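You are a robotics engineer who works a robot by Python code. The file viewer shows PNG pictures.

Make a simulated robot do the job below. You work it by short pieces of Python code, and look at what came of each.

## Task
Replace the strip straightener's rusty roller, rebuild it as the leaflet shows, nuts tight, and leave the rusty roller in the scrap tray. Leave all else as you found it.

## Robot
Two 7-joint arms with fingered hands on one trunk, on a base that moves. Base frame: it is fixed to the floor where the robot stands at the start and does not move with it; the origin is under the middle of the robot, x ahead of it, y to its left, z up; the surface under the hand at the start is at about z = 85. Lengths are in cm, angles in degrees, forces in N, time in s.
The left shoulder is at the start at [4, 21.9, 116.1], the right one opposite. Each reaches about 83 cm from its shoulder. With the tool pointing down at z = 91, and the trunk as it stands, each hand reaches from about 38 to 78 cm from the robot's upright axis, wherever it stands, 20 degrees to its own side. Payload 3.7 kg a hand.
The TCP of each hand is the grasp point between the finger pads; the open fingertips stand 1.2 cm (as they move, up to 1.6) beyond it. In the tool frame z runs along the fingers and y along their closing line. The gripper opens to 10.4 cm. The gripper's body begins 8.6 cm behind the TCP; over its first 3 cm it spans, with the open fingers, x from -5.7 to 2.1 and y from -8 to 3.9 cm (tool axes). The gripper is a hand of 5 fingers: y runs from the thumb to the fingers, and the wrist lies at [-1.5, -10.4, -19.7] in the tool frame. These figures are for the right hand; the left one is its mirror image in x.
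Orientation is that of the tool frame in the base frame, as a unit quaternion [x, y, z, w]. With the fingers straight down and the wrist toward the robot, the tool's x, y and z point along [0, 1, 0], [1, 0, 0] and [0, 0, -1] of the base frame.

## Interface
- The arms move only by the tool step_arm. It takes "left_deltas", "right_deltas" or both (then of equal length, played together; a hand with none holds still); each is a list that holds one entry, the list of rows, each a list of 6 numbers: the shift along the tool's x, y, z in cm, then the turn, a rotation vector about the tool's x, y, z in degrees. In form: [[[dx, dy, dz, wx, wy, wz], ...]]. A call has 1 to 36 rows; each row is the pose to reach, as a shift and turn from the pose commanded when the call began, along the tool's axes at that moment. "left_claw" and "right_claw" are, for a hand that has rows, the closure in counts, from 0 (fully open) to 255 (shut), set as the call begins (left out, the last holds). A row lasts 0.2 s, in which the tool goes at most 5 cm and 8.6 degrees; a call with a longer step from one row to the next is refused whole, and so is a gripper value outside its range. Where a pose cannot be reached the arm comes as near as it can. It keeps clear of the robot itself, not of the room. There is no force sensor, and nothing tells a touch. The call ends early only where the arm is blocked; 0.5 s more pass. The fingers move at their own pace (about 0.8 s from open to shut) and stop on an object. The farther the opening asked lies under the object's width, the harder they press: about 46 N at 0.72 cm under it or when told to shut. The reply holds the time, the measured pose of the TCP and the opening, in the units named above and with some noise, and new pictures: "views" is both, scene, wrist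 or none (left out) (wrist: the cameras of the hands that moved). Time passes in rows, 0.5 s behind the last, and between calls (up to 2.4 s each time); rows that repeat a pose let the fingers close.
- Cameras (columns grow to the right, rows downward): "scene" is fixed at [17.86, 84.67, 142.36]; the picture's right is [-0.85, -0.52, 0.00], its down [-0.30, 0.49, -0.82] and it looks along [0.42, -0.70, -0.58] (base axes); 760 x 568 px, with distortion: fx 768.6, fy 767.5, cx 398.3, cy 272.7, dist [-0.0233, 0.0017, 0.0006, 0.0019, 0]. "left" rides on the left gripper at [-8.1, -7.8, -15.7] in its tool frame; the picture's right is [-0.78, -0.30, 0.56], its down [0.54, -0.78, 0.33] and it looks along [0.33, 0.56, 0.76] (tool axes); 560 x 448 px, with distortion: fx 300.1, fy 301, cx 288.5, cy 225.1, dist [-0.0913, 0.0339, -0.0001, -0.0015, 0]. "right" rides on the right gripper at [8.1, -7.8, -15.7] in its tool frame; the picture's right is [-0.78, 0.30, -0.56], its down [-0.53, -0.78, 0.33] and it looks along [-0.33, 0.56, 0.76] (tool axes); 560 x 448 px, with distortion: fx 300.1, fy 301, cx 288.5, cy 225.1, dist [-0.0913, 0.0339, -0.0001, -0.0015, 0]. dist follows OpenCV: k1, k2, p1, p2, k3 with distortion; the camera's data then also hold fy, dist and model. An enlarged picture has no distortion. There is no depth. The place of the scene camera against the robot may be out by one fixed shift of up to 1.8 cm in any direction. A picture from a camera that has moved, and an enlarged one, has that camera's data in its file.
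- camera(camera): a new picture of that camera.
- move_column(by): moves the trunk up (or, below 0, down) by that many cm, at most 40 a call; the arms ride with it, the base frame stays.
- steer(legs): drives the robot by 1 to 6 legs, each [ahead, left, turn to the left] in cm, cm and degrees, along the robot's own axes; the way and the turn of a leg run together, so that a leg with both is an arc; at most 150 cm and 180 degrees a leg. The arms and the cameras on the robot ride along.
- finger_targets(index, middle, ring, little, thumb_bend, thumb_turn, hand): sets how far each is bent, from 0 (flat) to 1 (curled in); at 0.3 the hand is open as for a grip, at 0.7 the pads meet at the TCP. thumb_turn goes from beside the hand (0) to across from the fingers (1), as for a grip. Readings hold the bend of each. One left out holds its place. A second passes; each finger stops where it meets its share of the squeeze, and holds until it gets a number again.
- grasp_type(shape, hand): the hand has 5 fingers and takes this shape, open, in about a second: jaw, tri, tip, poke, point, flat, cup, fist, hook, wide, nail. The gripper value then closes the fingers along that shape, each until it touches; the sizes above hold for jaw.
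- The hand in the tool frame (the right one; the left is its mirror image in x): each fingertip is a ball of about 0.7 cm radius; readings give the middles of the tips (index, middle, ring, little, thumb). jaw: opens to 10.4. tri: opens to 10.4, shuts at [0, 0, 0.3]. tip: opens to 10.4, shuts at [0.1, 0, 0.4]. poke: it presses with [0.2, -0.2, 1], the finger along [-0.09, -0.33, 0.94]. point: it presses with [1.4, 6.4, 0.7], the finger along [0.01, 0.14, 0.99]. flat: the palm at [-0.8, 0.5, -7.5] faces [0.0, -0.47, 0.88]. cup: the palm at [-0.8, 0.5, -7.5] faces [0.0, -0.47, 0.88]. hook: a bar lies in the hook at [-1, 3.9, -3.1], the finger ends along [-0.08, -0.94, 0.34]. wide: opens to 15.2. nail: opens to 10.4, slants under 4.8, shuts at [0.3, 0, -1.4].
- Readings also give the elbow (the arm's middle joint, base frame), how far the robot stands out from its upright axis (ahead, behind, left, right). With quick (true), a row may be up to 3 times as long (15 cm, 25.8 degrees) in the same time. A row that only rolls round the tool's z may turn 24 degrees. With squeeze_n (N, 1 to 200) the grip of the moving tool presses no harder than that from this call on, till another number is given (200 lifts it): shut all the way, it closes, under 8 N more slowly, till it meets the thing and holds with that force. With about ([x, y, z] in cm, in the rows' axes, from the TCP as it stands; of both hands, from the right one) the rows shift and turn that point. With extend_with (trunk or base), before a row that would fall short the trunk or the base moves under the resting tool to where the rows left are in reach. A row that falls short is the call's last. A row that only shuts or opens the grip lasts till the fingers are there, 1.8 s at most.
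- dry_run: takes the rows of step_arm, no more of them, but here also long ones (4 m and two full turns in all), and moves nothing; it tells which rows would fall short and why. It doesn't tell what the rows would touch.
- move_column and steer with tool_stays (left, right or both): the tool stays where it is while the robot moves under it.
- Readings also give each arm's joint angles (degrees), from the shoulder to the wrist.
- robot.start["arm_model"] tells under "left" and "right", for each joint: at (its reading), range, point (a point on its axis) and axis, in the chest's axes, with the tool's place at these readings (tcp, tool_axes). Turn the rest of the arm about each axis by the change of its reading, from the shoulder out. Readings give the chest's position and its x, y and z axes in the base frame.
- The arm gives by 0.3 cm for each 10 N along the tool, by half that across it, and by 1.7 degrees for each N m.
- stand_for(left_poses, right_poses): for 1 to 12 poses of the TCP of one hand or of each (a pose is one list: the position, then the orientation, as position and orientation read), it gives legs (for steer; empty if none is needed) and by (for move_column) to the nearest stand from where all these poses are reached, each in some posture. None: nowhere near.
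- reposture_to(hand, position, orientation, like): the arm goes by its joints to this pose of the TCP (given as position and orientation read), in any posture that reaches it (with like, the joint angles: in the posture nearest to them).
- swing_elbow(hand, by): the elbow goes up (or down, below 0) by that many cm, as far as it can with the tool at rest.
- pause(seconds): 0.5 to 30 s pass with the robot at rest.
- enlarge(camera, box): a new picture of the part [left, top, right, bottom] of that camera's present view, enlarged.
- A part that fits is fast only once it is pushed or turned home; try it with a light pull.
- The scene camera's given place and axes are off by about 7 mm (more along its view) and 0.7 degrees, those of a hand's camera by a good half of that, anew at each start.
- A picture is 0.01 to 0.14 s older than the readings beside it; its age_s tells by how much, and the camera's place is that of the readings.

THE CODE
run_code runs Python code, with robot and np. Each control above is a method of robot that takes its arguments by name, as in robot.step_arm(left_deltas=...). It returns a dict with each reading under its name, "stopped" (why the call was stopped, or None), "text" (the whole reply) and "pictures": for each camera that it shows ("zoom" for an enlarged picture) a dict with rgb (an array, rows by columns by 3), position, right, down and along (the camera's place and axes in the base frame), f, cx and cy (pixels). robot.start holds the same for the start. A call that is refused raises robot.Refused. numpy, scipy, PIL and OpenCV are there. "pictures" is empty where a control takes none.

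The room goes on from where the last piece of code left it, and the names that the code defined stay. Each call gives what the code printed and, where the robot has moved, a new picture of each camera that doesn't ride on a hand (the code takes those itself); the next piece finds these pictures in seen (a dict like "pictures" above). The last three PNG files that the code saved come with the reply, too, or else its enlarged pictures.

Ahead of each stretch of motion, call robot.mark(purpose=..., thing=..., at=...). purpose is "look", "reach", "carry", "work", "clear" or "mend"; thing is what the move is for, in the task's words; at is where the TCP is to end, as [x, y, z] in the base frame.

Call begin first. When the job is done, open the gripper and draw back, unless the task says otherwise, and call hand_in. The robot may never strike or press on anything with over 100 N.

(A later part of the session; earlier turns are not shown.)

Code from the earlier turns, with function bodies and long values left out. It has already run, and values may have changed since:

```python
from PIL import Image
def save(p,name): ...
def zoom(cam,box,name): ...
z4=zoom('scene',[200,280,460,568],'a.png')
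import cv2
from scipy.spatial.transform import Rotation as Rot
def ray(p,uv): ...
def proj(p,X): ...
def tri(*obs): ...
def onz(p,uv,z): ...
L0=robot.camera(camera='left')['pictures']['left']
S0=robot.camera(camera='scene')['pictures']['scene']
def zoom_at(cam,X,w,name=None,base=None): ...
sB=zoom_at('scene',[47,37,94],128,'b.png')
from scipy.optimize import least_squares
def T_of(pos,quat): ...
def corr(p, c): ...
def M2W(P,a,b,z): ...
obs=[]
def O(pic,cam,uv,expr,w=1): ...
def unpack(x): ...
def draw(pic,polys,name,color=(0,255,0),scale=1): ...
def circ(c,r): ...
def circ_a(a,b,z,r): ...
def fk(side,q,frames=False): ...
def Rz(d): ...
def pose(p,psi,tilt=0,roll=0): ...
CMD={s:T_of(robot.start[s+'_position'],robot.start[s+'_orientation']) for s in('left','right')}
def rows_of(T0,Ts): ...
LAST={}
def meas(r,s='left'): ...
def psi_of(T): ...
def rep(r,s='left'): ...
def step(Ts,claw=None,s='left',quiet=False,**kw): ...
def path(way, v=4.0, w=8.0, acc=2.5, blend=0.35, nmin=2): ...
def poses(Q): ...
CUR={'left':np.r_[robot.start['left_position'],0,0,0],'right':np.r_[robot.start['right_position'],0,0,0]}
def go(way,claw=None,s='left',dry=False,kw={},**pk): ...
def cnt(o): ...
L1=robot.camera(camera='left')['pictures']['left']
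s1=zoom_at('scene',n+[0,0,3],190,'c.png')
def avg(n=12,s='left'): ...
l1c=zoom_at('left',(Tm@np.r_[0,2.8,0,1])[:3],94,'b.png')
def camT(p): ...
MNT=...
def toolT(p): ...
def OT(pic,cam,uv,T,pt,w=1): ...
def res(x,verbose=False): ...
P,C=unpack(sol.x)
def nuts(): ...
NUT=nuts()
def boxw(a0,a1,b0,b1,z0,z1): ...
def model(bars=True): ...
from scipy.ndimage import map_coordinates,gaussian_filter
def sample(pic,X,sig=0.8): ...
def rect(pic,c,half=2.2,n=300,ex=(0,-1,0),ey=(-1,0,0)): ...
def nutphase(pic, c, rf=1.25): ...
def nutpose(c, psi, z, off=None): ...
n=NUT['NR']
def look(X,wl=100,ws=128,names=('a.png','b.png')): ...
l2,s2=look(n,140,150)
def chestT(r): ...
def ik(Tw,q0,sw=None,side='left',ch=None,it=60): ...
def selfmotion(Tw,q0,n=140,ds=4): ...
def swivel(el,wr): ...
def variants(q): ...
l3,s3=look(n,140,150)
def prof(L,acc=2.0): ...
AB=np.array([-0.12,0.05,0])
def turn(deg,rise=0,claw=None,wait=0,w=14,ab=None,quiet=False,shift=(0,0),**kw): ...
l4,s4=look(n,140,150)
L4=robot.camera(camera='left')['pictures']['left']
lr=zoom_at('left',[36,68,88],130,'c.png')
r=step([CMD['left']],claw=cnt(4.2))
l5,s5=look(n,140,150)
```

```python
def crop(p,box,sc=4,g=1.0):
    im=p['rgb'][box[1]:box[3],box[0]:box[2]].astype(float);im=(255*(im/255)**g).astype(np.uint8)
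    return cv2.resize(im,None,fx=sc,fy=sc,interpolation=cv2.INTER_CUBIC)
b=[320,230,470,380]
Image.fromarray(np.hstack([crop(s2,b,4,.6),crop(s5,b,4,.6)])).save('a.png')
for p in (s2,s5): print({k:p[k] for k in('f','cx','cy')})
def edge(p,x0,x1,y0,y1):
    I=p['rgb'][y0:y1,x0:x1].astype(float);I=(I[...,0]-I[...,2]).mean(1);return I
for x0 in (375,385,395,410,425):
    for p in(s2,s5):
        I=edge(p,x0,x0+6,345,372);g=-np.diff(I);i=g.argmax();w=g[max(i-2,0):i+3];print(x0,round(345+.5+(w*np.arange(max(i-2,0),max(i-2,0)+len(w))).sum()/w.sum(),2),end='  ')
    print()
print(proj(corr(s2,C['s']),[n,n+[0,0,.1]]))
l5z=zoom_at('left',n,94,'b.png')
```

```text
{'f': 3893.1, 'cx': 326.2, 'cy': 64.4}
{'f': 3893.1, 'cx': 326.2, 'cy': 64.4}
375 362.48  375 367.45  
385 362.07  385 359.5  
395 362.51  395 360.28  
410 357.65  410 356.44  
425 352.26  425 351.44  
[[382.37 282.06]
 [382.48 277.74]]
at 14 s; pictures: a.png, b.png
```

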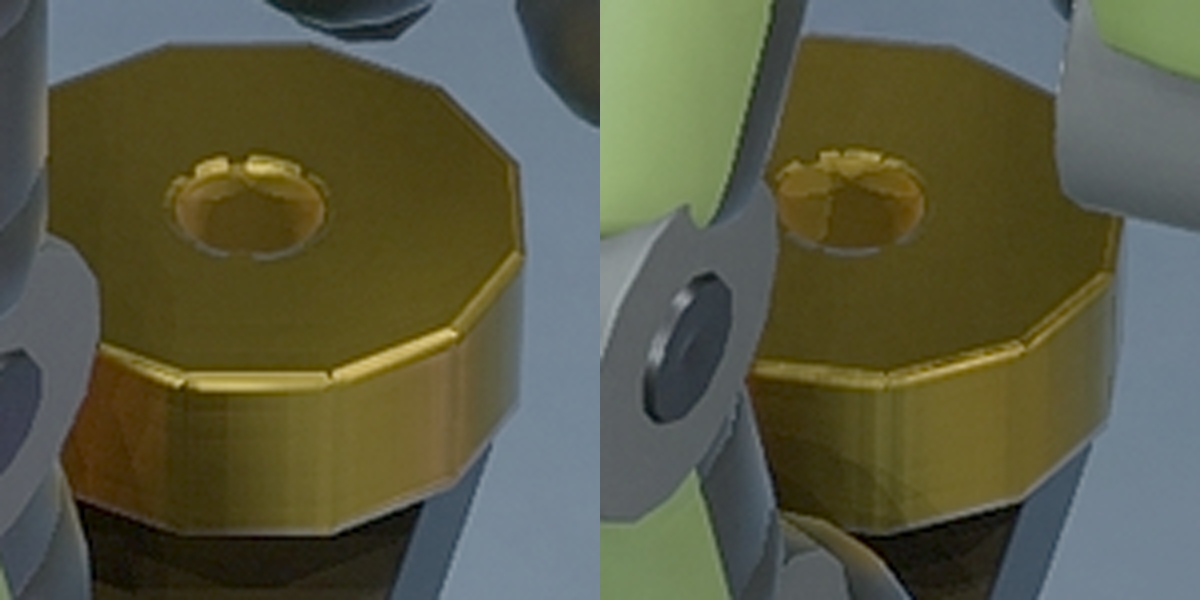

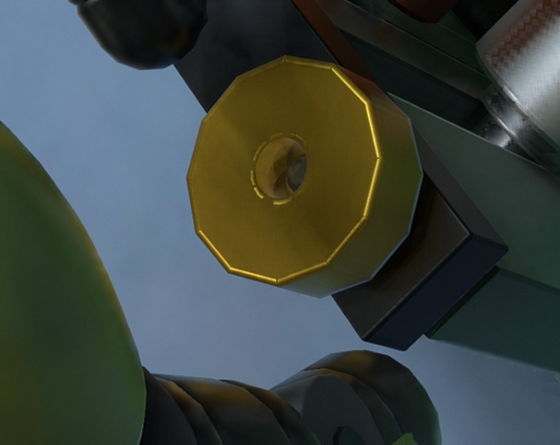

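```python
def W2M(X,P_=None):
    P_=P if P_ is None else P_
    X=np.atleast_2d(X);c,s=np.cos(np.radians(P_['yaw'])),np.sin(np.radians(P_['yaw']));d=X[:,:2]-[P_['cx'],P_['cy']]
    return np.c_[c*d[:,0]+s*d[:,1],-s*d[:,0]+c*d[:,1],X[:,2]]
def MW(X,P_=None):
    P_=P if P_ is None else P_
    X=np.atleast_2d(X);c,s=np.cos(np.radians(P_['yaw'])),np.sin(np.radians(P_['yaw']))
    return np.c_[P_['cx']+c*X[:,0]-s*X[:,1],P_['cy']+s*X[:,0]+c*X[:,1],X[:,2]]
P.setdefault('zt',85.1);P.setdefault('sw',0.54);P.setdefault('zp',95.0);P.setdefault('rr',1.5);P.setdefault('rl',3.7)
STATE=dict(bars={-1,1},nuts={'NR','FR','NL','FL'},rollers={-2,-1,0,1,2},blocks={(-1,-1),(1,-1),(-1,1),(1,1)})
def boxes(P,st):
    B={'base':(-P['ba'],P['ba'],-P['bb'],P['bb'],P['zt'],P['zb'])};p,sw=P['p'],P['sw']
    for s in(-1,1):
        a0,a1=s*P['A']-P['pt'],s*P['A']+P['pt']
        e=[-P['pl']]+[k*p+t*sw for k in range(-2,3) for t in(-1,1)]+[P['pl']]
        for i in range(6): B['post',s,i]=(a0,a1,e[2*i],e[2*i+1],P['zb'],P['zp'])
        for k in range(-2,3): B['fill',s,k]=(a0,a1,k*p-sw,k*p+sw,P['zb'],(P['zu'] if k%2 else P['zl'])+.5)
        if s in st['bars']: B['bar',s]=(s*P['A']-P['bw'],s*P['A']+P['bw'],-P['bl'],P['bl'],P['zbb'],P['zbt'])
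    for s,k in st['blocks']: B['blk',s,k]=(s*P['A']-P['fo'],s*P['A']+P['fo'],k*p-P['fw'],k*p+P['fw'],P['zf'],P['zbb'])
    for k in st['rollers']:
        z=P['zu'] if k%2 else P['zl'];B['rol',k]=(-4.3,4.3,k*p-1.45,k*p+1.45,z-1.45,z+1.45)
    for k in st['nuts']:
        a=(-1 if k[0]=='N' else 1)*P['A'];b=(-1 if k[1]=='R' else 1)*P['B'];B['nut',k]=(a-1.35,a+1.35,b-1.35,b+1.35,P['zbt'],P['zn']+.3)
    return B
def edge_pts(P,st):
    B=boxes(P,st);X=[];D=[];tag=[]
    for key,b in B.items():
        kind=key if isinstance(key,str) else key[0]
        if kind not in('base','post','bar'): continue
        lo=np.array(b[0::2]);hi=np.array(b[1::2])
        for ax in range(3):
            o=[i for i in range(3) if i!=ax]
            N={'base':(14,22,0),'post':(0,0,8),'bar':(2,22,0)}[kind][ax]
            if kind=='post' and ax==1 and key[2] in(0,5): N=3
            for s0 in(0,1):
                for s1 in(0,1):
                    if kind=='post' and ax==1 and s1==1 and key[1] in st['bars']: continue
                    for t in (np.arange(N)+.7)/(N+.4):
                        x=np.zeros(3);x[ax]=lo[ax]+t*(hi[ax]-lo[ax]);x[o[0]]=(lo,hi)[s0][o[0]];x[o[1]]=(lo,hi)[s1][o[1]]
                        X.append(x);D.append(np.eye(3)[ax])
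    return np.array(X),np.array(D),B
def visible(Xm,cam_m,B,m=0.02):
    d=cam_m-Xm;L=np.linalg.norm(d,axis=1,keepdims=True);d=d/L;d[np.abs(d)<1e-9]=1e-9;ok=np.ones(len(Xm),bool)
    for b in B.values():
        lo=np.array(b[0::2])+m;hi=np.array(b[1::2])-m
        t0=(lo-Xm)/d;t1=(hi-Xm)/d;tn=np.minimum(t0,t1).max(1);tf=np.maximum(t0,t1).min(1)
        ok&=~((tn<tf)&(tf>0))
    return ok
HM=np.array([(0,262),(110,195),(165,155),(215,150),(265,170),(320,235),(335,265),(340,300),(350,385),(320,395),(260,365),(215,355),(185,335),(155,395),(125,448),(0,448)],np.int32)
def find_edges(pic,Xw,Dw,rng,thr=5):
    uv=proj(pic,Xw);t=proj(pic,Xw+0.05*Dw)-uv;t/=np.linalg.norm(t,axis=1,keepdims=True);nr=np.c_[-t[:,1],t[:,0]]
    G=gaussian_filter(np.sqrt(pic['rgb'].astype(float)/255)*255,(0.6,0.6,0))
    s=np.arange(-rng-1,rng+1.01,.25)
    I=0
    for o in(-1.5,0,1.5):
        U=uv[:,None,:]+nr[:,None,:]*s[None,:,None]+t[:,None,:]*o
        I=I+np.stack([map_coordinates(G[...,c],[U[...,1],U[...,0]],order=1,mode='nearest') for c in range(3)],-1)/3
    g=np.linalg.norm(I[:,4:]-I[:,:-4],axis=2);sc=s[2:-2]
    i=(g*np.exp(-.5*(sc/rng/1.2)**2)).argmax(1);ar=np.arange(len(i));i2=np.clip(i,3,len(sc)-4)
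    idx=i2[:,None]+np.arange(-3,4);w=np.maximum(g[ar[:,None],idx]-.6*g[ar,i][:,None],0)+1e-9;off=(w*sc[idx]).sum(1)/w.sum(1)
    ok=(g[ar,i]>thr)&(i>1)&(i<len(sc)-2)
    return uv+nr*off[:,None],nr,ok,g[ar,i]
def shiftcam(p,x):
    q=dict(p);q['position']=np.array(p['position'])+x[:3];R=Rot.from_rotvec(np.radians(x[3:6])).as_matrix()
    for k in('right','down','along'): q[k]=R@np.array(p[k])
    return q
def usable(pic,Xm,B,mask=True):
    Xw=MW(Xm);uv=proj(pic,Xw);H,W=pic['rgb'].shape[:2]
    dep=(Xw-pic['position'])@pic['along'];off=np.linalg.norm(Xw-pic['position'],axis=1)
    ok=visible(Xm,W2M(pic['position'])[0],B)&(uv[:,0]>6)&(uv[:,0]<W-6)&(uv[:,1]>6)&(uv[:,1]<H-6)&(dep>.55*off)
    if mask: ok&=np.array([cv2.pointPolygonTest(HM,(float(u),float(v)),False)<0 for u,v in uv])
    return ok
def locate(raw,name=None,st=None,verbose=True):
    st=STATE if st is None else st
    base=corr(raw,C['l']);Xm,Dm,B=edge_pts(P,st);ok=usable(base,Xm,B);Xm,Dm=Xm[ok],Dm[ok];Xw=MW(Xm);Dw=MW(Xm+Dm)-Xw;x=np.zeros(6)
    for rng in(6,4,2.5,1.5,1.5):
        e,nr,k,g=find_edges(shiftcam(base,x),Xw,Dw,rng);w=np.clip(g[k]/25,.3,1)
        f=lambda x:np.r_[w*((proj(shiftcam(base,x),Xw[k])-e[k])*nr[k]).sum(1)/.5,x[:3]/.12,x[3:]/.08]
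        x=least_squares(f,x,loss='cauchy',f_scale=1.5 if rng>3 else 1).x
    q=shiftcam(base,x);r_=((proj(q,Xw[k])-e[k])*nr[k]).sum(1)
    if verbose: print('locate: shift',x[:3],'rot',x[3:],'n',k.sum(),'med %.2f'%np.median(np.abs(r_)))
    if name: draw(q,[([X],(0,255,0) if abs(d)<.6 else (255,0,0)) for X,d in zip(Xw[k],r_)],name,scale=2)
    return x
L5=robot.camera(camera='left')['pictures']['left']
for raw,nm in((L0,'a.png'),(L1,'b.png'),(L4,None),(L5,'c.png')):
    x=locate(raw,nm);print(toolT(shiftcam(raw,x))[:3,3])
print(CMD['left'][:3,3])
```

```text
locate: shift [-0.04  0.02 -0.03] rot [-0.02  0.01 -0.03] n 128 med 0.30
[ 33.82  36.56 113.58]
locate: shift [ 0.19 -0.12  0.23] rot [-0.01  0.42 -0.19] n 144 med 0.30
[ 47.67  34.61 101.4 ]
locate: shift [-0.02  0.1   0.12] rot [-0.03 -0.02 -0.24] n 121 med 0.25
[45.8  34.19 97.59]
locate: shift [-0.1  -0.09  0.11] rot [-0.25  0.01 -0.07] n 121 med 0.25
[46.19 34.61 97.65]
[46.26 34.56 97.36]
at 14 s; pictures: a.png, b.png, c.png
```

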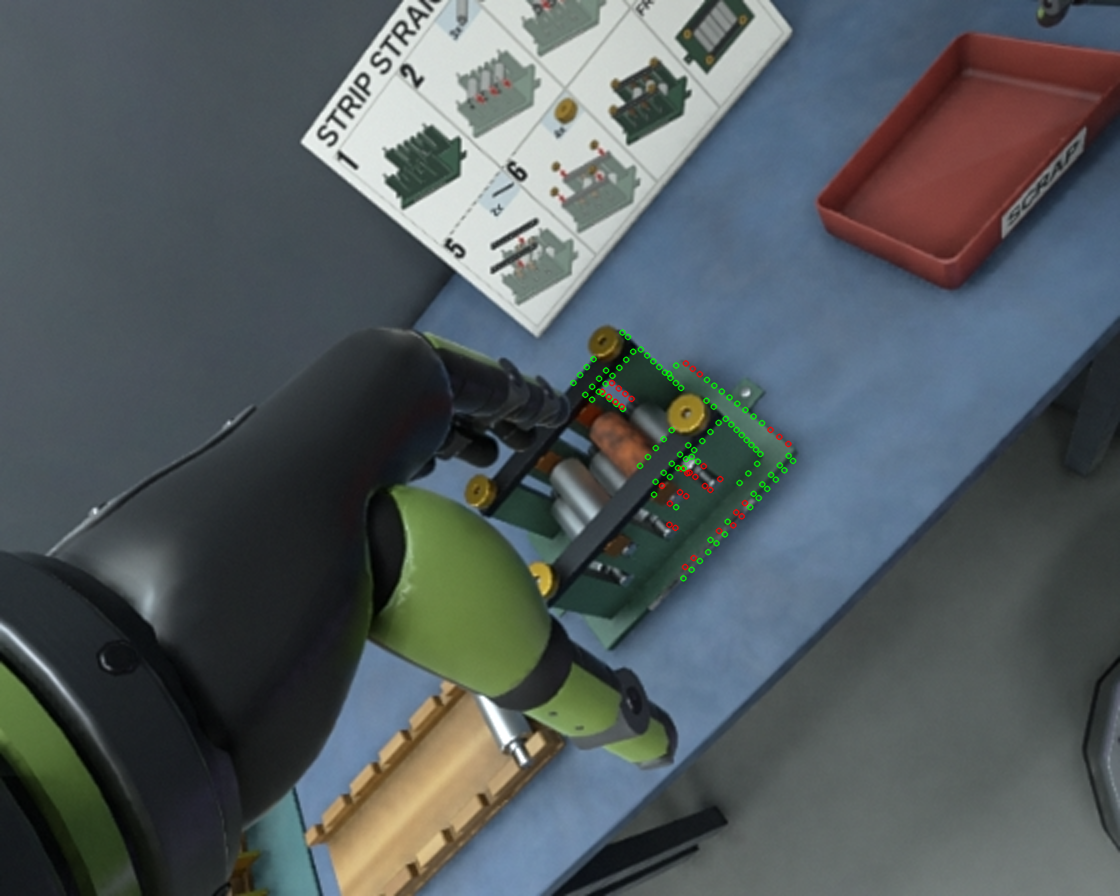

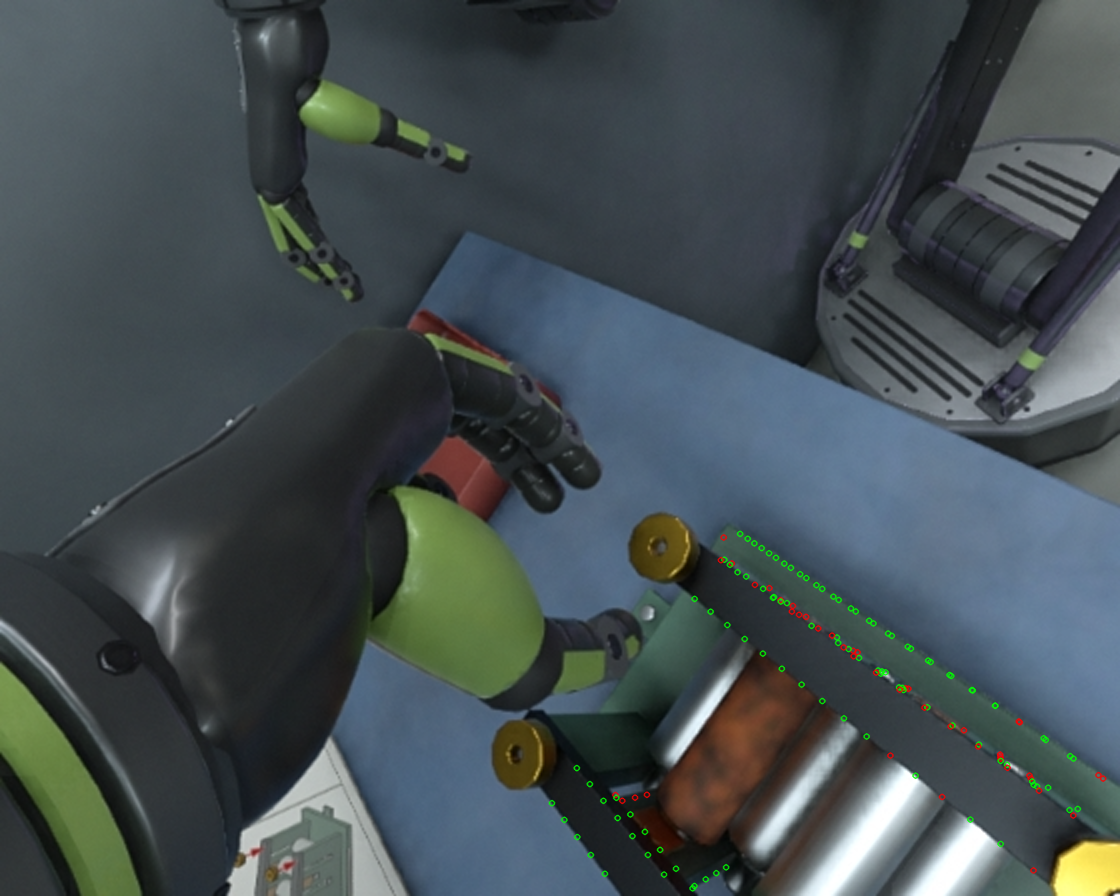

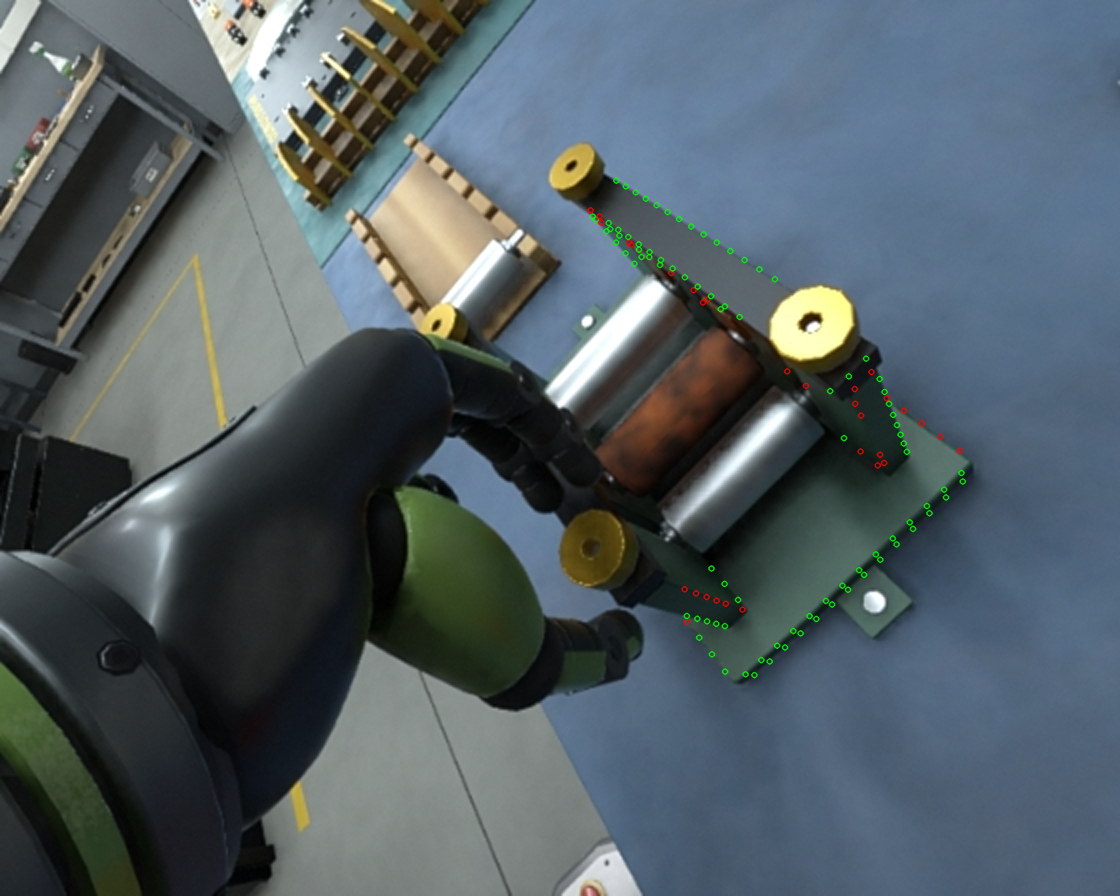

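```python
def D6(x):
    T=np.eye(4);T[:3,:3]=Rot.from_rotvec(np.radians(x[3:6])).as_matrix();T[:3,3]=x[:3];return T
def setcam(p,T):
    q=dict(p);q['position']=T[:3,3];q['right'],q['down'],q['along']=T[:3,:3].T;return q
def wd(T,x):
    T=T.copy();T[:3,3]+=x[:3];T[:3,:3]=Rot.from_rotvec(np.radians(x[3:6])).as_matrix()@T[:3,:3];return T
def mkT(pos,psi,drot):
    T=pose(pos,psi);T[:3,:3]=Rot.from_rotvec(np.radians(drot)).as_matrix()@T[:3,:3];return T
Rini=meas(robot.start)[:3,:3]
VW={'0':dict(T=meas(robot.start),full=L0),'1':dict(T=T_of([47.61,34.59,101.18],[0.996,-0.085,0.002,0.0]),full=L1),
    '2':dict(T=mkT([46.38,34.59,97.56],-87.5,[.12,-.23,.02]),full=None),
    '4':dict(T=mkT([45.74,34.18,97.43],92.5,[.12,-.11,.14]),full=L4),'5':dict(T=meas(LAST['r']),full=L5)}
for v in VW.values(): v['st']={k:set(s) for k,s in STATE.items()}
def vid(pic):
    for k,raw in(('0',L0),('1',L1),('2',l2),('4',L4),('5',L5)):
        if np.linalg.norm(np.array(pic['position'])-raw['position'])<.02: return k
O(l2,'l',(280,193),'-A,-B,zn',.7)
O(l5z,'l',(279,168),'-A,-B,zn+.035');O(l5z,'l',(470,232),'-A+bw,-bl,zbt');O(l5z,'l',(363,337),'-A-bw,-bl,zbt');O(l5z,'l',(508,250),'-A+bw,-bl,zbb',.5)
O(lr,'l',(286,349),'-A,B,zn',.01)
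PO=[(pic,('s' if cam=='s' else vid(pic)),uv,e,w) for pic,cam,uv,e,w in obs if w>.02]
TI=[(l1c,'1',(360,178),'1',[-.9,2.82,.42],.4),(l1c,'1',(247,248),'1',[.85,2.84,.42],.4),(s1,'s',(465,227),'1',[-.9,2.82,.42],.5),(s1,'s',(406,201),'1',[.85,2.84,.42],.5),
    (s2,'s',(485,230),'2',[-.9,2.82,.42],.5),(s2,'s',(403,200),'2',[.85,2.84,.42],.5)]
P.update(zp=P['zbb']-.15)
keys=list(P);CS=C['s'].copy();CL=C['l'].copy()
for v in VW.values(): v['d']=np.zeros(6)
SC=[(S0,{k:set(s) for k,s in STATE.items()}),(z4,{k:set(s) for k,s in STATE.items()})]
def bundle(iters=(3,2,1.5),verbose=True):
    global P,CS,CL,NUT
    vk=list(VW);nk=len(keys);Pst=dict(P)
    def un(x): return dict(zip(keys,x[:nk])),x[nk:nk+6],x[nk+6:nk+12],{k:x[nk+12+6*i:nk+18+6*i] for i,k in enumerate(vk)}
    x=np.r_[[P[k] for k in keys],CS,CL,np.concatenate([VW[k]['d'] for k in vk])]
    def cams(cs,cl,d):
        c={k:wd(VW[k]['T'],d[k])@MNT@D6(cl) for k in vk};c['s']=camT(S0)@D6(cs);return c
    for rng in iters:
        P,cs,cl,d=un(x);cm=cams(cs,cl,d);E=[]
        for k,pic,st in [(k,VW[k]['full'],VW[k]['st']) for k in vk if VW[k]['full'] is not None]+[('s',p,st) for p,st in SC[1:]]:
            q=setcam(pic,cm[k]);Xm,Dm,B=edge_pts(P,st);ok=np.where(usable(q,Xm,B,mask=k!='s'))[0];Xw=MW(Xm[ok]);Dw=MW(Xm[ok]+Dm[ok])-Xw
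            e,nr,kk,g=find_edges(q,Xw,Dw,rng*(1.5 if k=='s' else 1),thr=8);E.append((k,pic,st,ok[kk],e[kk],nr[kk],np.clip(g[kk]/25,.3,1)/(.8 if k=='s' else .5)))
        def f(x,vb=False):
            Pp,cs,cl,d=un(x);cm=cams(cs,cl,d);r=[];cache={}
            for k,pic,st,idx,e,nr,w in E:
                ck=str(sorted(st['bars']))
                if ck not in cache: cache[ck]=MW(edge_pts(Pp,st)[0],Pp)
                r.append(w*((proj(setcam(pic,cm[k]),cache[ck][idx])-e)*nr).sum(1))
                if vb: print(k,'edges med',np.median(np.abs(r[-1]/w)).round(2),len(w))
            for pic,k,uv,e,w in PO:
                dd=proj(setcam(pic,cm[k]),M2W(Pp,*eval(e,{},Pp)))[0]-uv;r.append(dd*w/1.0)
                if vb and np.abs(dd).max()>3: print(k,e,dd)
            for pic,k,uv,kt,pt,w in TI:
                dd=proj(setcam(pic,cm[k]),(wd(VW[kt]['T'],d[kt])@np.r_[pt,1])[:3])[0]-uv;r.append(dd*w/1.2)
                if vb: print(k,'tip',dd)
            r=np.concatenate(r);r=np.sign(r)*np.sqrt(np.log1p(r*r))
            return np.r_[r,cs/[1,1,1.5,.45,.45,.45],cl/[.25,.25,.3,.25,.25,.25],np.concatenate([d[k]/[.04,.04,.04,.08,.08,.08] for k in vk]),(x[:nk]-[Pst[k] for k in keys])/1.0]
        x=least_squares(f,x,max_nfev=12).x
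    P,CS,CL,d=un(x)
    for k in vk: VW[k]['d']=d[k]
    NUT=nuts()
    if verbose: f(x,True);print({k:round(float(v),2) for k,v in P.items()},CS,CL,d,NUT)
import time;t0=time.time();bundle();print(time.time()-t0)
```

```text
0 edges med 0.23 122
1 edges med 0.46 134
4 edges med 0.2 108
5 edges med 0.19 104
s edges med 0.32 257
0 A-fo,-p+fw,zf [-0.02 -3.62]
0 ba,-bb,zb [-5.64 -0.53]
0 -A-fo,p+fw,zf [ 0.1  -3.11]
0 -A,-B,zn [-3.53  0.34]
0 -ba,-bb,zb [-5.19 -3.45]
1 -A,-B,zn [5.36 2.02]
1 A,-B,zn [6.49 2.81]
5 -A,-B,zn+.035 [ 1.17 -4.74]
5 -A+bw,-bl,zbb [-0.28 -5.31]
1 tip [ 5.52 -4.44]
1 tip [ 6.54 -1.09]
s tip [ 2.35 -1.06]
s tip [ 4.42 -4.41]
s tip [ 7.74 -0.27]
s tip [7.93 0.84]
{'cx': 48.79, 'cy': 43.14, 'yaw': 17.73, 'zn': 97.43, 'A': 4.89, 'B': 7.49, 'bw': 0.89, 'bl': 8.96, 'zbt': 96.03, 'zbb': 95.09, 'pt': 0.58, 'pl': 8.96, 'zb': 86.19, 'p': 2.5, 'zu': 92.01, 'zl': 89.17, 'pin': 5.6, 'fw': 0.84, 'fo': 0.9, 'zf': 93.16, 'ba': 6.96, 'bb': 10.89, 'zt': 85.09, 'sw': 0.57, 'zp': 94.94, 'rr': 1.5, 'rl': 3.7} [ 0.27 -0.33  1.72  0.23  0.32 -0.65] [-0.    0.28 -0.57 -0.12 -0.02 -0.08] {'0': array([-0.01,  0.04, -0.01,  0.1 ,  0.03,  0.05]), '1': array([-0.01,  0.01,  0.01, -0.05,  0.11, -0.  ]), '2': array([ 0.04,  0.  ,  0.02, -0.  , -0.  ,  0.  ]), '4': array([-0.01, -0.03,  0.01, -0.01, -0.02, -0.04]), '5': array([-0.01, -0.02, -0.02, -0.03,  0.02,  0.  ])} {'NR': array([46.41, 34.51, 97.43]), 'FR': array([55.73, 37.49, 97.43]), 'NL': array([41.85, 48.78, 97.43]), 'FL': array([51.17, 51.76, 97.43])}
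33.24149203300476
at 14 s; pictures: none, as the robot has not moved
```

```python
import inspect
def bundle(iters=(3,2,1.5),verbose=True,sp=.06,sr=.12):
    global P,CS,CL,NUT
    vk=list(VW);nk=len(keys);Pst=dict(P)
    def un(x): return dict(zip(keys,x[:nk])),x[nk:nk+6],x[nk+6:nk+12],{k:x[nk+12+6*i:nk+18+6*i] for i,k in enumerate(vk)}
    x=np.r_[[P[k] for k in keys],CS,CL,np.concatenate([VW[k]['d'] for k in vk])]
    def cams(cs,cl,d):
        M=MNT@D6(cl);c={k:wd(VW[k]['T'],d[k])@M for k in vk};c['s']=ST0@D6(cs);return c
    ST0=camT(S0);PC=[compile(e,'e','eval') for _,_,_,e,_ in PO]
    for rng in iters:
        P,cs,cl,d=un(x);cm=cams(cs,cl,d);E=[]
        for k,pic,st in [(k,VW[k]['full'],VW[k]['st']) for k in vk if VW[k]['full'] is not None]+[('s',p,st) for p,st in SC[1:]]:
            q=setcam(pic,cm[k]);Xm,Dm,B=edge_pts(P,st);ok=np.where(usable(q,Xm,B,mask=k!='s'))[0];Xw=MW(Xm[ok]);Dw=MW(Xm[ok]+Dm[ok])-Xw
            e,nr,kk,g=find_edges(q,Xw,Dw,rng*(1.5 if k=='s' else 1),thr=8);E.append((k,pic,st,ok[kk],e[kk],nr[kk],np.clip(g[kk]/25,.3,1)/(1.0 if k=='s' else .7)))
        lin={}
        for k,pic,st,*_ in E:
            ck=str(sorted(st['bars']))
            if ck not in lin:
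                X0=edge_pts(P,st)[0];lin[ck]=(X0,np.stack([edge_pts({**P,kk:P[kk]+1},st)[0]-X0 for kk in keys],-1))
        xp0=x[:nk].copy()
        def f(x,vb=False):
            Pp,cs,cl,d=un(x);cm=cams(cs,cl,d);r=[];cache={ck:MW(X0+J@(x[:nk]-xp0),Pp) for ck,(X0,J) in lin.items()}
            for k,pic,st,idx,e,nr,w in E:
                rr=w*((proj(setcam(pic,cm[k]),cache[str(sorted(st['bars']))][idx])-e)*nr).sum(1);r.append(rr/(1+rr*rr)**.35)
                if vb: print(k,'edges med',np.median(np.abs(rr/w)).round(2),len(w))
            for (pic,k,uv,e,w),ec in zip(PO,PC):
                dd=proj(setcam(pic,cm[k]),M2W(Pp,*eval(ec,{},Pp)))[0]-uv;r.append(dd*w/1.2)
                if vb and np.abs(dd).max()>3: print(k,e,dd)
            for pic,k,uv,kt,pt,w in TI:
                dd=proj(setcam(pic,cm[k]),(wd(VW[kt]['T'],d[kt])@np.r_[pt,1])[:3])[0]-uv;r.append(dd*w/1.2)
                if vb: print(k,'tip',dd)
            return np.r_[np.concatenate(r),cs/[1,1,1.5,.45,.45,.45],cl/[.25,.25,.3,.25,.25,.25],np.concatenate([d[k]/([sp]*3+[sr]*3) for k in vk]),(x[:nk]-[Pst[k] for k in keys])/1.0]
        x=least_squares(f,x,max_nfev=15,x_scale='jac').x
    P,CS,CL,d=un(x)
    for k in vk: VW[k]['d']=d[k]
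    NUT=nuts()
    if verbose: f(x,True);print({k:round(float(v),2) for k,v in P.items()},CS,CL,d,NUT)
t0=time.time();bundle((4,2.5,1.5));print(time.time()-t0)
def scn(p): return setcam(p,camT(S0)@D6(CS))
def lcam(p,T): return setcam(p,T@MNT@D6(CL))
T5=wd(VW['5']['T'],VW['5']['d'])
print(nutphase(lcam(l5z,T5),NUT['NR']+[0,0,.035]))
```

```text
0 edges med 0.27 120
1 edges med 0.43 131
4 edges med 0.16 107
5 edges med 0.21 101
s edges med 0.38 256
0 ba,-bb,zb [-4.83 -1.17]
0 -A,-B,zn [-3.04  1.  ]
0 -ba,-bb,zb [-4.66 -3.38]
5 -A+bw,-bl,zbb [-0.25 -3.25]
1 tip [ 0.52 -1.55]
1 tip [1.85 1.98]
s tip [-0.01  1.  ]
s tip [ 2.1  -2.26]
s tip [ 2.72 -1.08]
s tip [3.04 0.2 ]
{'cx': 48.81, 'cy': 43.11, 'yaw': 17.62, 'zn': 97.41, 'A': 4.9, 'B': 7.51, 'bw': 0.88, 'bl': 8.97, 'zbt': 95.99, 'zbb': 95.05, 'pt': 0.58, 'pl': 8.96, 'zb': 86.15, 'p': 2.5, 'zu': 91.96, 'zl': 89.11, 'pin': 5.57, 'fw': 0.87, 'fo': 0.91, 'zf': 93.14, 'ba': 6.97, 'bb': 10.92, 'zt': 85.05, 'sw': 0.62, 'zp': 94.97, 'rr': 1.5, 'rl': 3.7} [ 0.18 -0.36  1.59  0.21  0.42 -0.59] [ 0.03  0.22 -0.57 -0.19  0.06  0.09] {'0': array([ 0.01,  0.05,  0.  ,  0.11, -0.07,  0.11]), '1': array([-0.01,  0.06, -0.  ,  0.02,  0.14, -0.04]), '2': array([ 0.11, -0.  ,  0.  ,  0.01, -0.01,  0.03]), '4': array([-0.05, -0.06,  0.01, -0.03, -0.01, -0.04]), '5': array([-0.05, -0.05, -0.01, -0.07,  0.05, -0.02])} {'NR': array([46.4 , 34.47, 97.41]), 'FR': array([55.75, 37.44, 97.41]), 'NL': array([41.86, 48.78, 97.41]), 'FL': array([51.21, 51.75, 97.41])}
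17.543832302093506
(24.0, array([0.54, 0.51, 0.48, 0.43, 0.42, 0.42, 0.41, 0.39, 0.38, 0.39, 0.42, 0.42, 0.4 , 0.42, 0.46, 0.49, 0.52, 0.53, 0.6 , 0.7 , 0.78, 0.84, 0.91,
       0.99, 1.  , 0.92, 0.85, 0.76, 0.68, 0.59]))
at 14 s; pictures: none, as the robot has not moved
```

```python
n=NUT['NR']
robot.mark(purpose='mend',thing='near right nut',at=[n[0],n[1],99.9])
try:
    r=turn(-188.5,2.4,w=18)
except robot.Refused as e:
    print('refused',e)
r=robot.grasp_type(shape='tip',hand='left');LAST['r']=r;rep(r);print(r['left_fingertips'],r['left_bend'])
```

```text
refused row 3 steps farther than a row can; nothing moved
t=15.1 stop=None pos=[46.16 34.58 97.5 ] psi=92.6 dpos=[-0.1   0.02  0.14] drot=[ 0.   -0.11  0.14] open=9.92 q=[-50.6, 142.0, 36.6, 103.6, 92.4, -89.1, 143.3]
[[-0.03, 5.78, 0.19], [0.96, -0.4, -4.3], [2.56, -0.74, -5.49], [3.54, -0.93, -6.07], [0.02, -5.93, 0.19]] [0.3, 0.9, 0.95, 0.96, 0.33, 0.97]
at 15 s; pictures: scene
```

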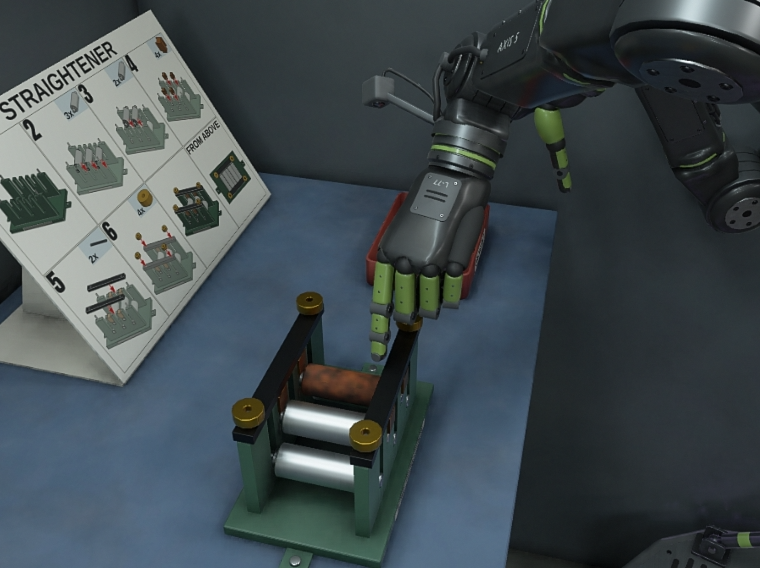

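```python
def here(name=None,keep=None,verbose=True):
    # true tool pose: reading refined by the edge fit on the machine
    raw=robot.camera(camera='left')['pictures']['left'];Tm=meas(LAST['r']);M=MNT@D6(CL)
    Xm,Dm,B=edge_pts(P,STATE);ok=usable(setcam(raw,Tm@M),Xm,B);Xm,Dm=Xm[ok],Dm[ok];x=np.zeros(6);n_=0;md=0
    if len(Xm)>25:
        Xw=MW(Xm);Dw=MW(Xm+Dm)-Xw
        for rng in(4,2.5,1.5,1.5):
            e,nr,k,g=find_edges(setcam(raw,wd(Tm,x)@M),Xw,Dw,rng,thr=8);w=np.clip(g[k]/25,.3,1)/.7
            def f(x):
                rr=w*((proj(setcam(raw,wd(Tm,x)@M),Xw[k])-e[k])*nr[k]).sum(1);return np.r_[rr/(1+rr*rr)**.35,x[:3]/.07,x[3:]/.12]
            x=least_squares(f,x).x
        q=setcam(raw,wd(Tm,x)@M);r_=((proj(q,Xw[k])-e[k])*nr[k]).sum(1);n_=k.sum();md=np.median(np.abs(r_))
        if name: draw(q,[([X],(0,255,0) if abs(d)<.6 else (255,0,0)) for X,d in zip(Xw[k],r_)],name,scale=2)
    T=wd(Tm,x);LAST['T']=T;LAST['full']=raw
    if verbose: print('here',T[:3,3],'psi %.1f'%psi_of(T),'vs reading',x,'vs cmd',T[:3,3]-CMD['left'][:3,3],'n',n_,'med %.2f'%md)
    if keep: VW[keep]=dict(T=Tm,full=raw,st={k:set(s) for k,s in STATE.items()},d=x)
    return T
def lz(X,w=94,name=None):
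    base=lcam(LAST['full'],LAST['T']);return lcam(zoom_at('left',X,w,name,base=base),LAST['T'])
def sz(X,w=128,name=None): return scn(zoom_at('scene',X,w,name,base=scn(S0)))
T=here()
q=lz(n,110,'a.png');print(nutphase(q,n+[0,0,.035])[0]);draw(q,[circ(n,1.3),circ(n,.33)],'a.png')
```

```text
here [46.1  34.53 97.5 ] psi 92.6 vs reading [-0.06 -0.05 -0.   -0.    0.01 -0.01] vs cmd [-0.15 -0.03  0.14] n 102 med 0.16
24.0
at 15 s; pictures: a.png
```

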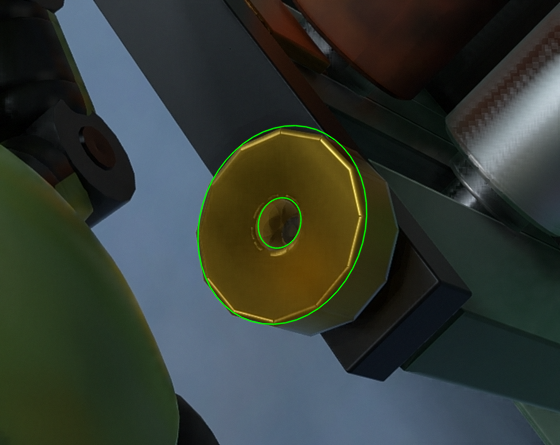

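```python
AB=np.zeros(3)
robot.mark(purpose='reach',thing='near right nut',at=[n[0],n[1],97.4])
c=CMD['left'][:3,3]
r=turn(-188.5,97.17-c[2],claw=cnt(4.2),w=18,shift=(46.47-c[0],34.53-c[1]));print(r['left_fingertips'],r['left_bend'])
T=here()
q=lz(n,110);draw(q,[circ(n,1.3),circ(n,.33)],'a.png');s6=sz(n,128,'b.png')
print(np.linalg.inv(T)@np.r_[n,1])
```

```text
t=18.2 stop=None pos=[46.28 34.46 97.38] psi=-96.0 dpos=[-0.19 -0.07  0.21] drot=[ 0.11 -0.01  0.04] open=4.27 q=[-61.9, 121.2, 48.5, 77.7, 145.6, -76.3, -93.5]
[[-0.07, 2.81, 0.36], [0.89, -0.44, -4.66], [2.48, -0.65, -5.62], [3.57, -0.76, -6.08], [0.06, -2.89, 0.39]] [0.54, 0.93, 0.95, 0.96, 0.53, 1.0]
here [46.43 34.38 97.28] psi -95.9 vs reading [ 0.15 -0.08 -0.1  -0.05 -0.09  0.09] vs cmd [-0.04 -0.15  0.11] n 121 med 0.41
[-0.03 -0.09 -0.13  1.  ]
at 18 s; pictures: scene, a.png, b.png
```

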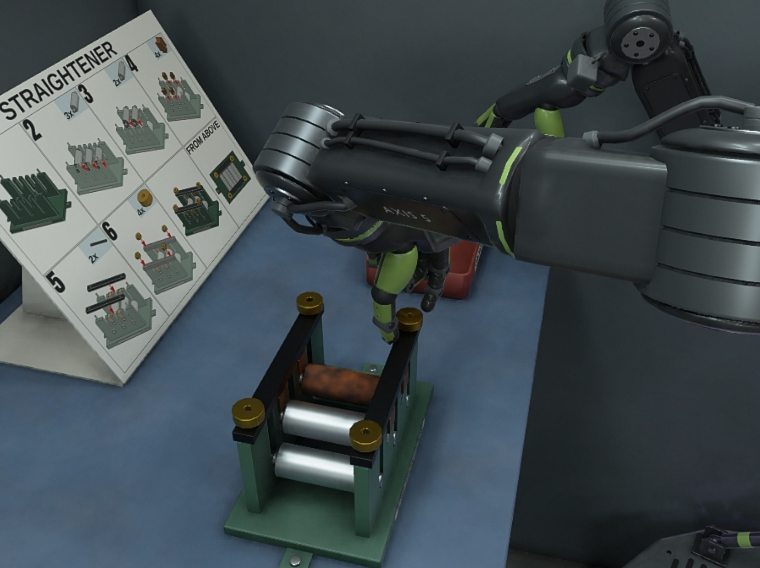

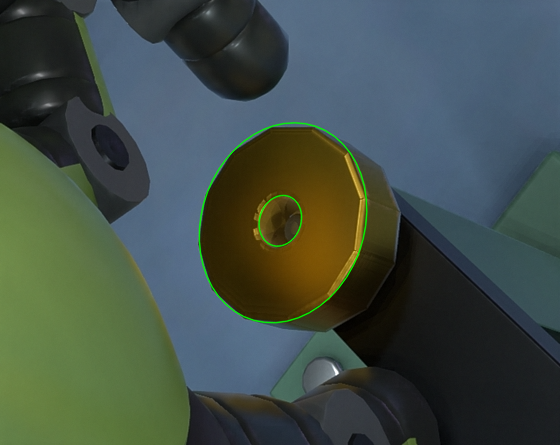

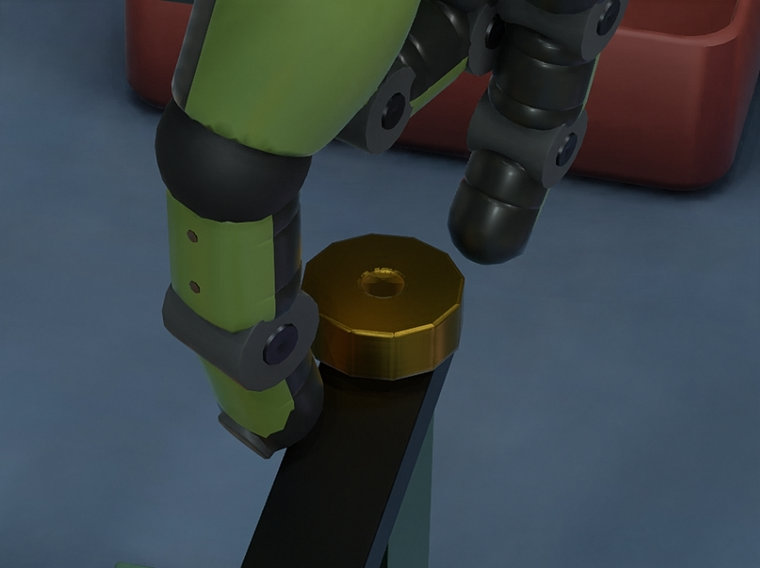

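```python
robot.mark(purpose='work',thing='near right nut',at=[n[0],n[1],97.5])
r=turn(170,0.1,claw=255,wait=2,w=14,squeeze_n=25);print(r['left_fingertips'],r['left_bend'])
T=here()
q=lz(n,110);print(nutphase(q,n+[0,0,.08])[0]);draw(q,[circ(n,1.3),circ(n,.33)],'a.png');s7=sz(n,128,'b.png')
print(np.linalg.inv(T)@np.r_[n,1])
```

```text
t=23.1 stop=None pos=[46.4  34.47 97.41] psi=74.1 dpos=[-0.07 -0.06  0.14] drot=[ 0.31 -0.27  0.13] open=1.82 q=[-46.4, 139.3, 33.1, 111.2, 82.8, -81.3, 132.7]
[[-0.03, 1.59, 0.38], [0.93, -0.33, -5.91], [2.49, -0.41, -6.55], [3.71, -0.67, -6.99], [0.07, -1.67, 0.33]] [0.63, 1.0, 1.0, 1.0, 0.62, 1.0]
here [46.37 34.49 97.33] psi 74.0 vs reading [-0.03  0.02 -0.08  0.    0.05 -0.11] vs cmd [-0.1  -0.04  0.06] n 124 med 0.14
13.0
[-0.04  0.   -0.07  1.  ]
at 23 s; pictures: scene, a.png, b.png
```

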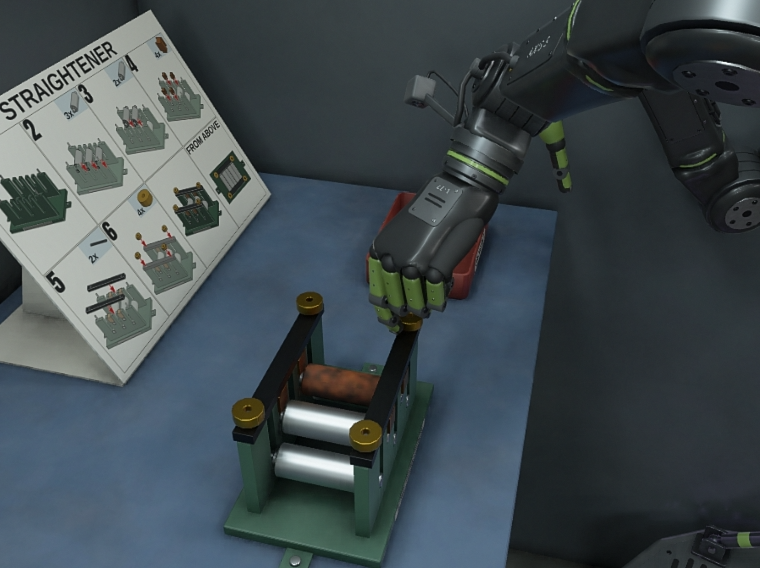

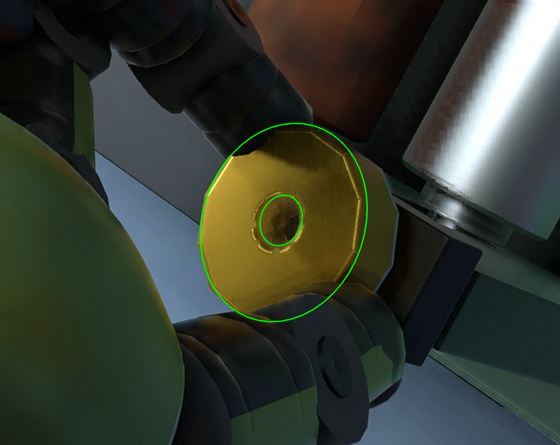

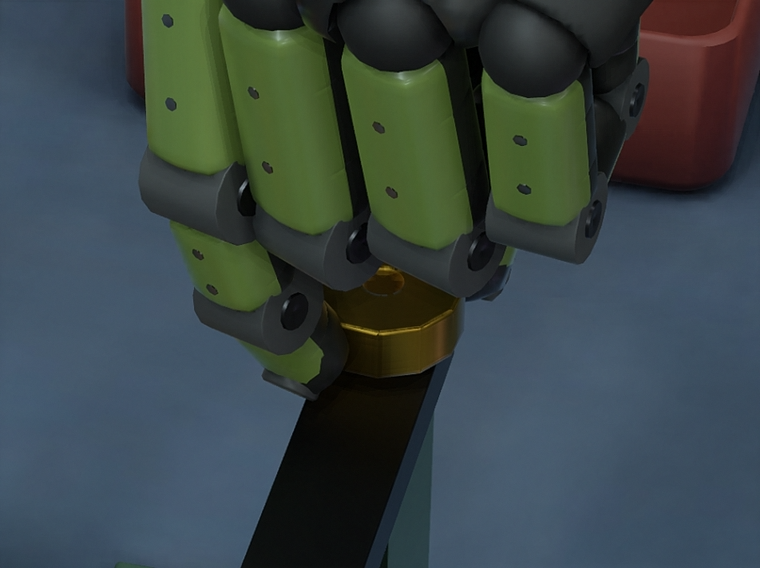

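```python
RF=1.235;NH=0.87
def nut_pts(cam_local):
    X=[];D=[]
    for i in range(12):
        a=np.radians(30*i);nr=np.array([np.cos(a),np.sin(a),0]);tg=np.array([-np.sin(a),np.cos(a),0]);v=cam_local-nr*RF;f=nr@v/np.linalg.norm(v)
        for t in(-.2,0,.2):
            if f<-.05: X.append(nr*RF+tg*t);D.append(tg)
            if f>.1: X.append(nr*RF+tg*t-[0,0,NH]);D.append(tg)
    return np.array(X),np.array(D)
def nutfit(pics,c0,ph0,sig=(.01,.01,1,.01,.01,10),rngs=(7,4,2.5),name=None,R0=None):
    T0=np.eye(4);T0[:3,:3]=Rz(ph0) if R0 is None else R0;T0[:3,3]=c0;x=np.zeros(6);sig=np.array(sig,float)
    for rng in rngs:
        T=wd(T0,x);E=[]
        for p in pics:
            Xl,Dl=nut_pts(np.linalg.inv(T)[:3]@np.r_[p['position'],1]);Xw=Xl@T[:3,:3].T+T[:3,3]
            e,nr,k,g=find_edges(p,Xw,Dl@T[:3,:3].T,rng,thr=6);E.append((p,Xl[k],e[k],nr[k],np.clip(g[k]/20,.3,1)))
        def f(x):
            T=wd(T0,x);r=np.concatenate([w*((proj(p,Xl@T[:3,:3].T+T[:3,3])-e)*nr).sum(1)/(1.0 if rng<5 else 2) for p,Xl,e,nr,w in E]);return np.r_[r/(1+r*r)**.35,x/sig]
        x=least_squares(f,x).x
    T=wd(T0,x);r=f(x)[:-6]
    if name:
        ims=[]
        for p in pics:
            an=np.radians(15+30*np.arange(13));pl=np.c_[RF/np.cos(np.radians(15))*np.c_[np.cos(an),np.sin(an)],0*an]
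            ims.append(draw(p,[pl@T[:3,:3].T+T[:3,3],(pl-[0,0,NH])@T[:3,:3].T+T[:3,3]],name)[:445])
        Image.fromarray(np.hstack([cv2.resize(i,(int(i.shape[1]*445/i.shape[0]),445)) for i in ims])).save(name)
    return T,float(np.mean(np.abs(r)<.6))
for p,ph in((scn(sB),2.6),(s6,24),(s7,14)):
    T,ql=nutfit([p],n,ph,name='a.png');print(T[2,3].round(3),(np.degrees(np.arctan2(T[1,0],T[0,0]))%30).round(1),ql)
TURNED={'NR':141+170};ZN={'NR':T[2,3]};PH={'NR':14.}
def gauge(k,guess):
    p=sz(NUT[k],128);best=None
    for dz in(0,.12,.25):
        T,ql=nutfit([p],np.r_[NUT[k][:2],guess+dz],PH[k],sig=(.02,.02,1,.01,.01,4),rngs=(4,2.5))
        if best is None or ql>best[1]: best=(T,ql)
    LAST['g']=p;return best[0][2,3],np.degrees(np.arctan2(best[0][1,0],best[0][0,0]))%30,best[1]
def off_stroke(k,a0,deg,zc,pull=.25,sq=25):
    c=CUR['left'];robot.mark(purpose='reach',thing=NAME[k],at=[*c[:2],zc])
    turn(a0-c[3],zc-c[2],claw=cnt(3.9),wait=1,w=22,quiet=True)
    robot.mark(purpose='work',thing=NAME[k],at=[*c[:2],zc+pull])
    r=turn(deg,deg/3600+pull,claw=255,wait=1,w=18,squeeze_n=sq)
    TURNED[k]+=deg;PH[k]=(PH[k]+deg)%30;z,ph,ql=gauge(k,ZN[k]+deg/3600)
    print(f'  {k} turned {TURNED[k]} z {z:.3f} (+{z-ZN[k]:.3f}) phase {ph:.1f}/{PH[k]:.1f} q {ql:.2f}',r['left_fingertips'][0],r['left_fingertips'][4]);d=z-ZN[k];ZN[k]=z;return d
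NAME={'NR':'near right nut','FR':'far right nut','NL':'near left nut','FL':'far left nut'}
for i in range(2):
    d=off_stroke('NR',-106+30*0,180,ZN['NR']-.22)
    if d>.11 or LAST['r']['stopped']: break
save(LAST['g'],'b.png')
```

```text
97.393 3.3 0.36363636363636365
97.448 23.1 0.6086956521739131
97.428 14.0 0.7647058823529411
t=31.1 stop=None pos=[46.35 34.57 97.53] psi=73.9 dpos=[-0.12  0.04  0.02] drot=[ 0.   0.  -0.1] open=1.71 q=[-47.5, 137.4, 35.7, 111.0, 82.0, -83.5, 131.5]
  NR turned 491 z 97.483 (+0.055) phase 13.1/14.0 q 0.82 [-0.02, 1.61, 0.42] [-0.18, -1.77, 0.31]
t=38.5 stop=None pos=[46.47 34.61 97.49] psi=74.4 dpos=[ 0.    0.08 -0.07] drot=[ 0.07 -0.36  0.37] open=1.66 q=[-46.9, 138.2, 34.3, 111.3, 82.2, -82.3, 132.5]
  NR turned 671 z 97.765 (+0.282) phase 14.6/14.0 q 1.00 [0.03, 1.51, 0.39] [-0.02, -1.76, 0.15]
at 39 s; pictures: scene, a.png, b.png
```

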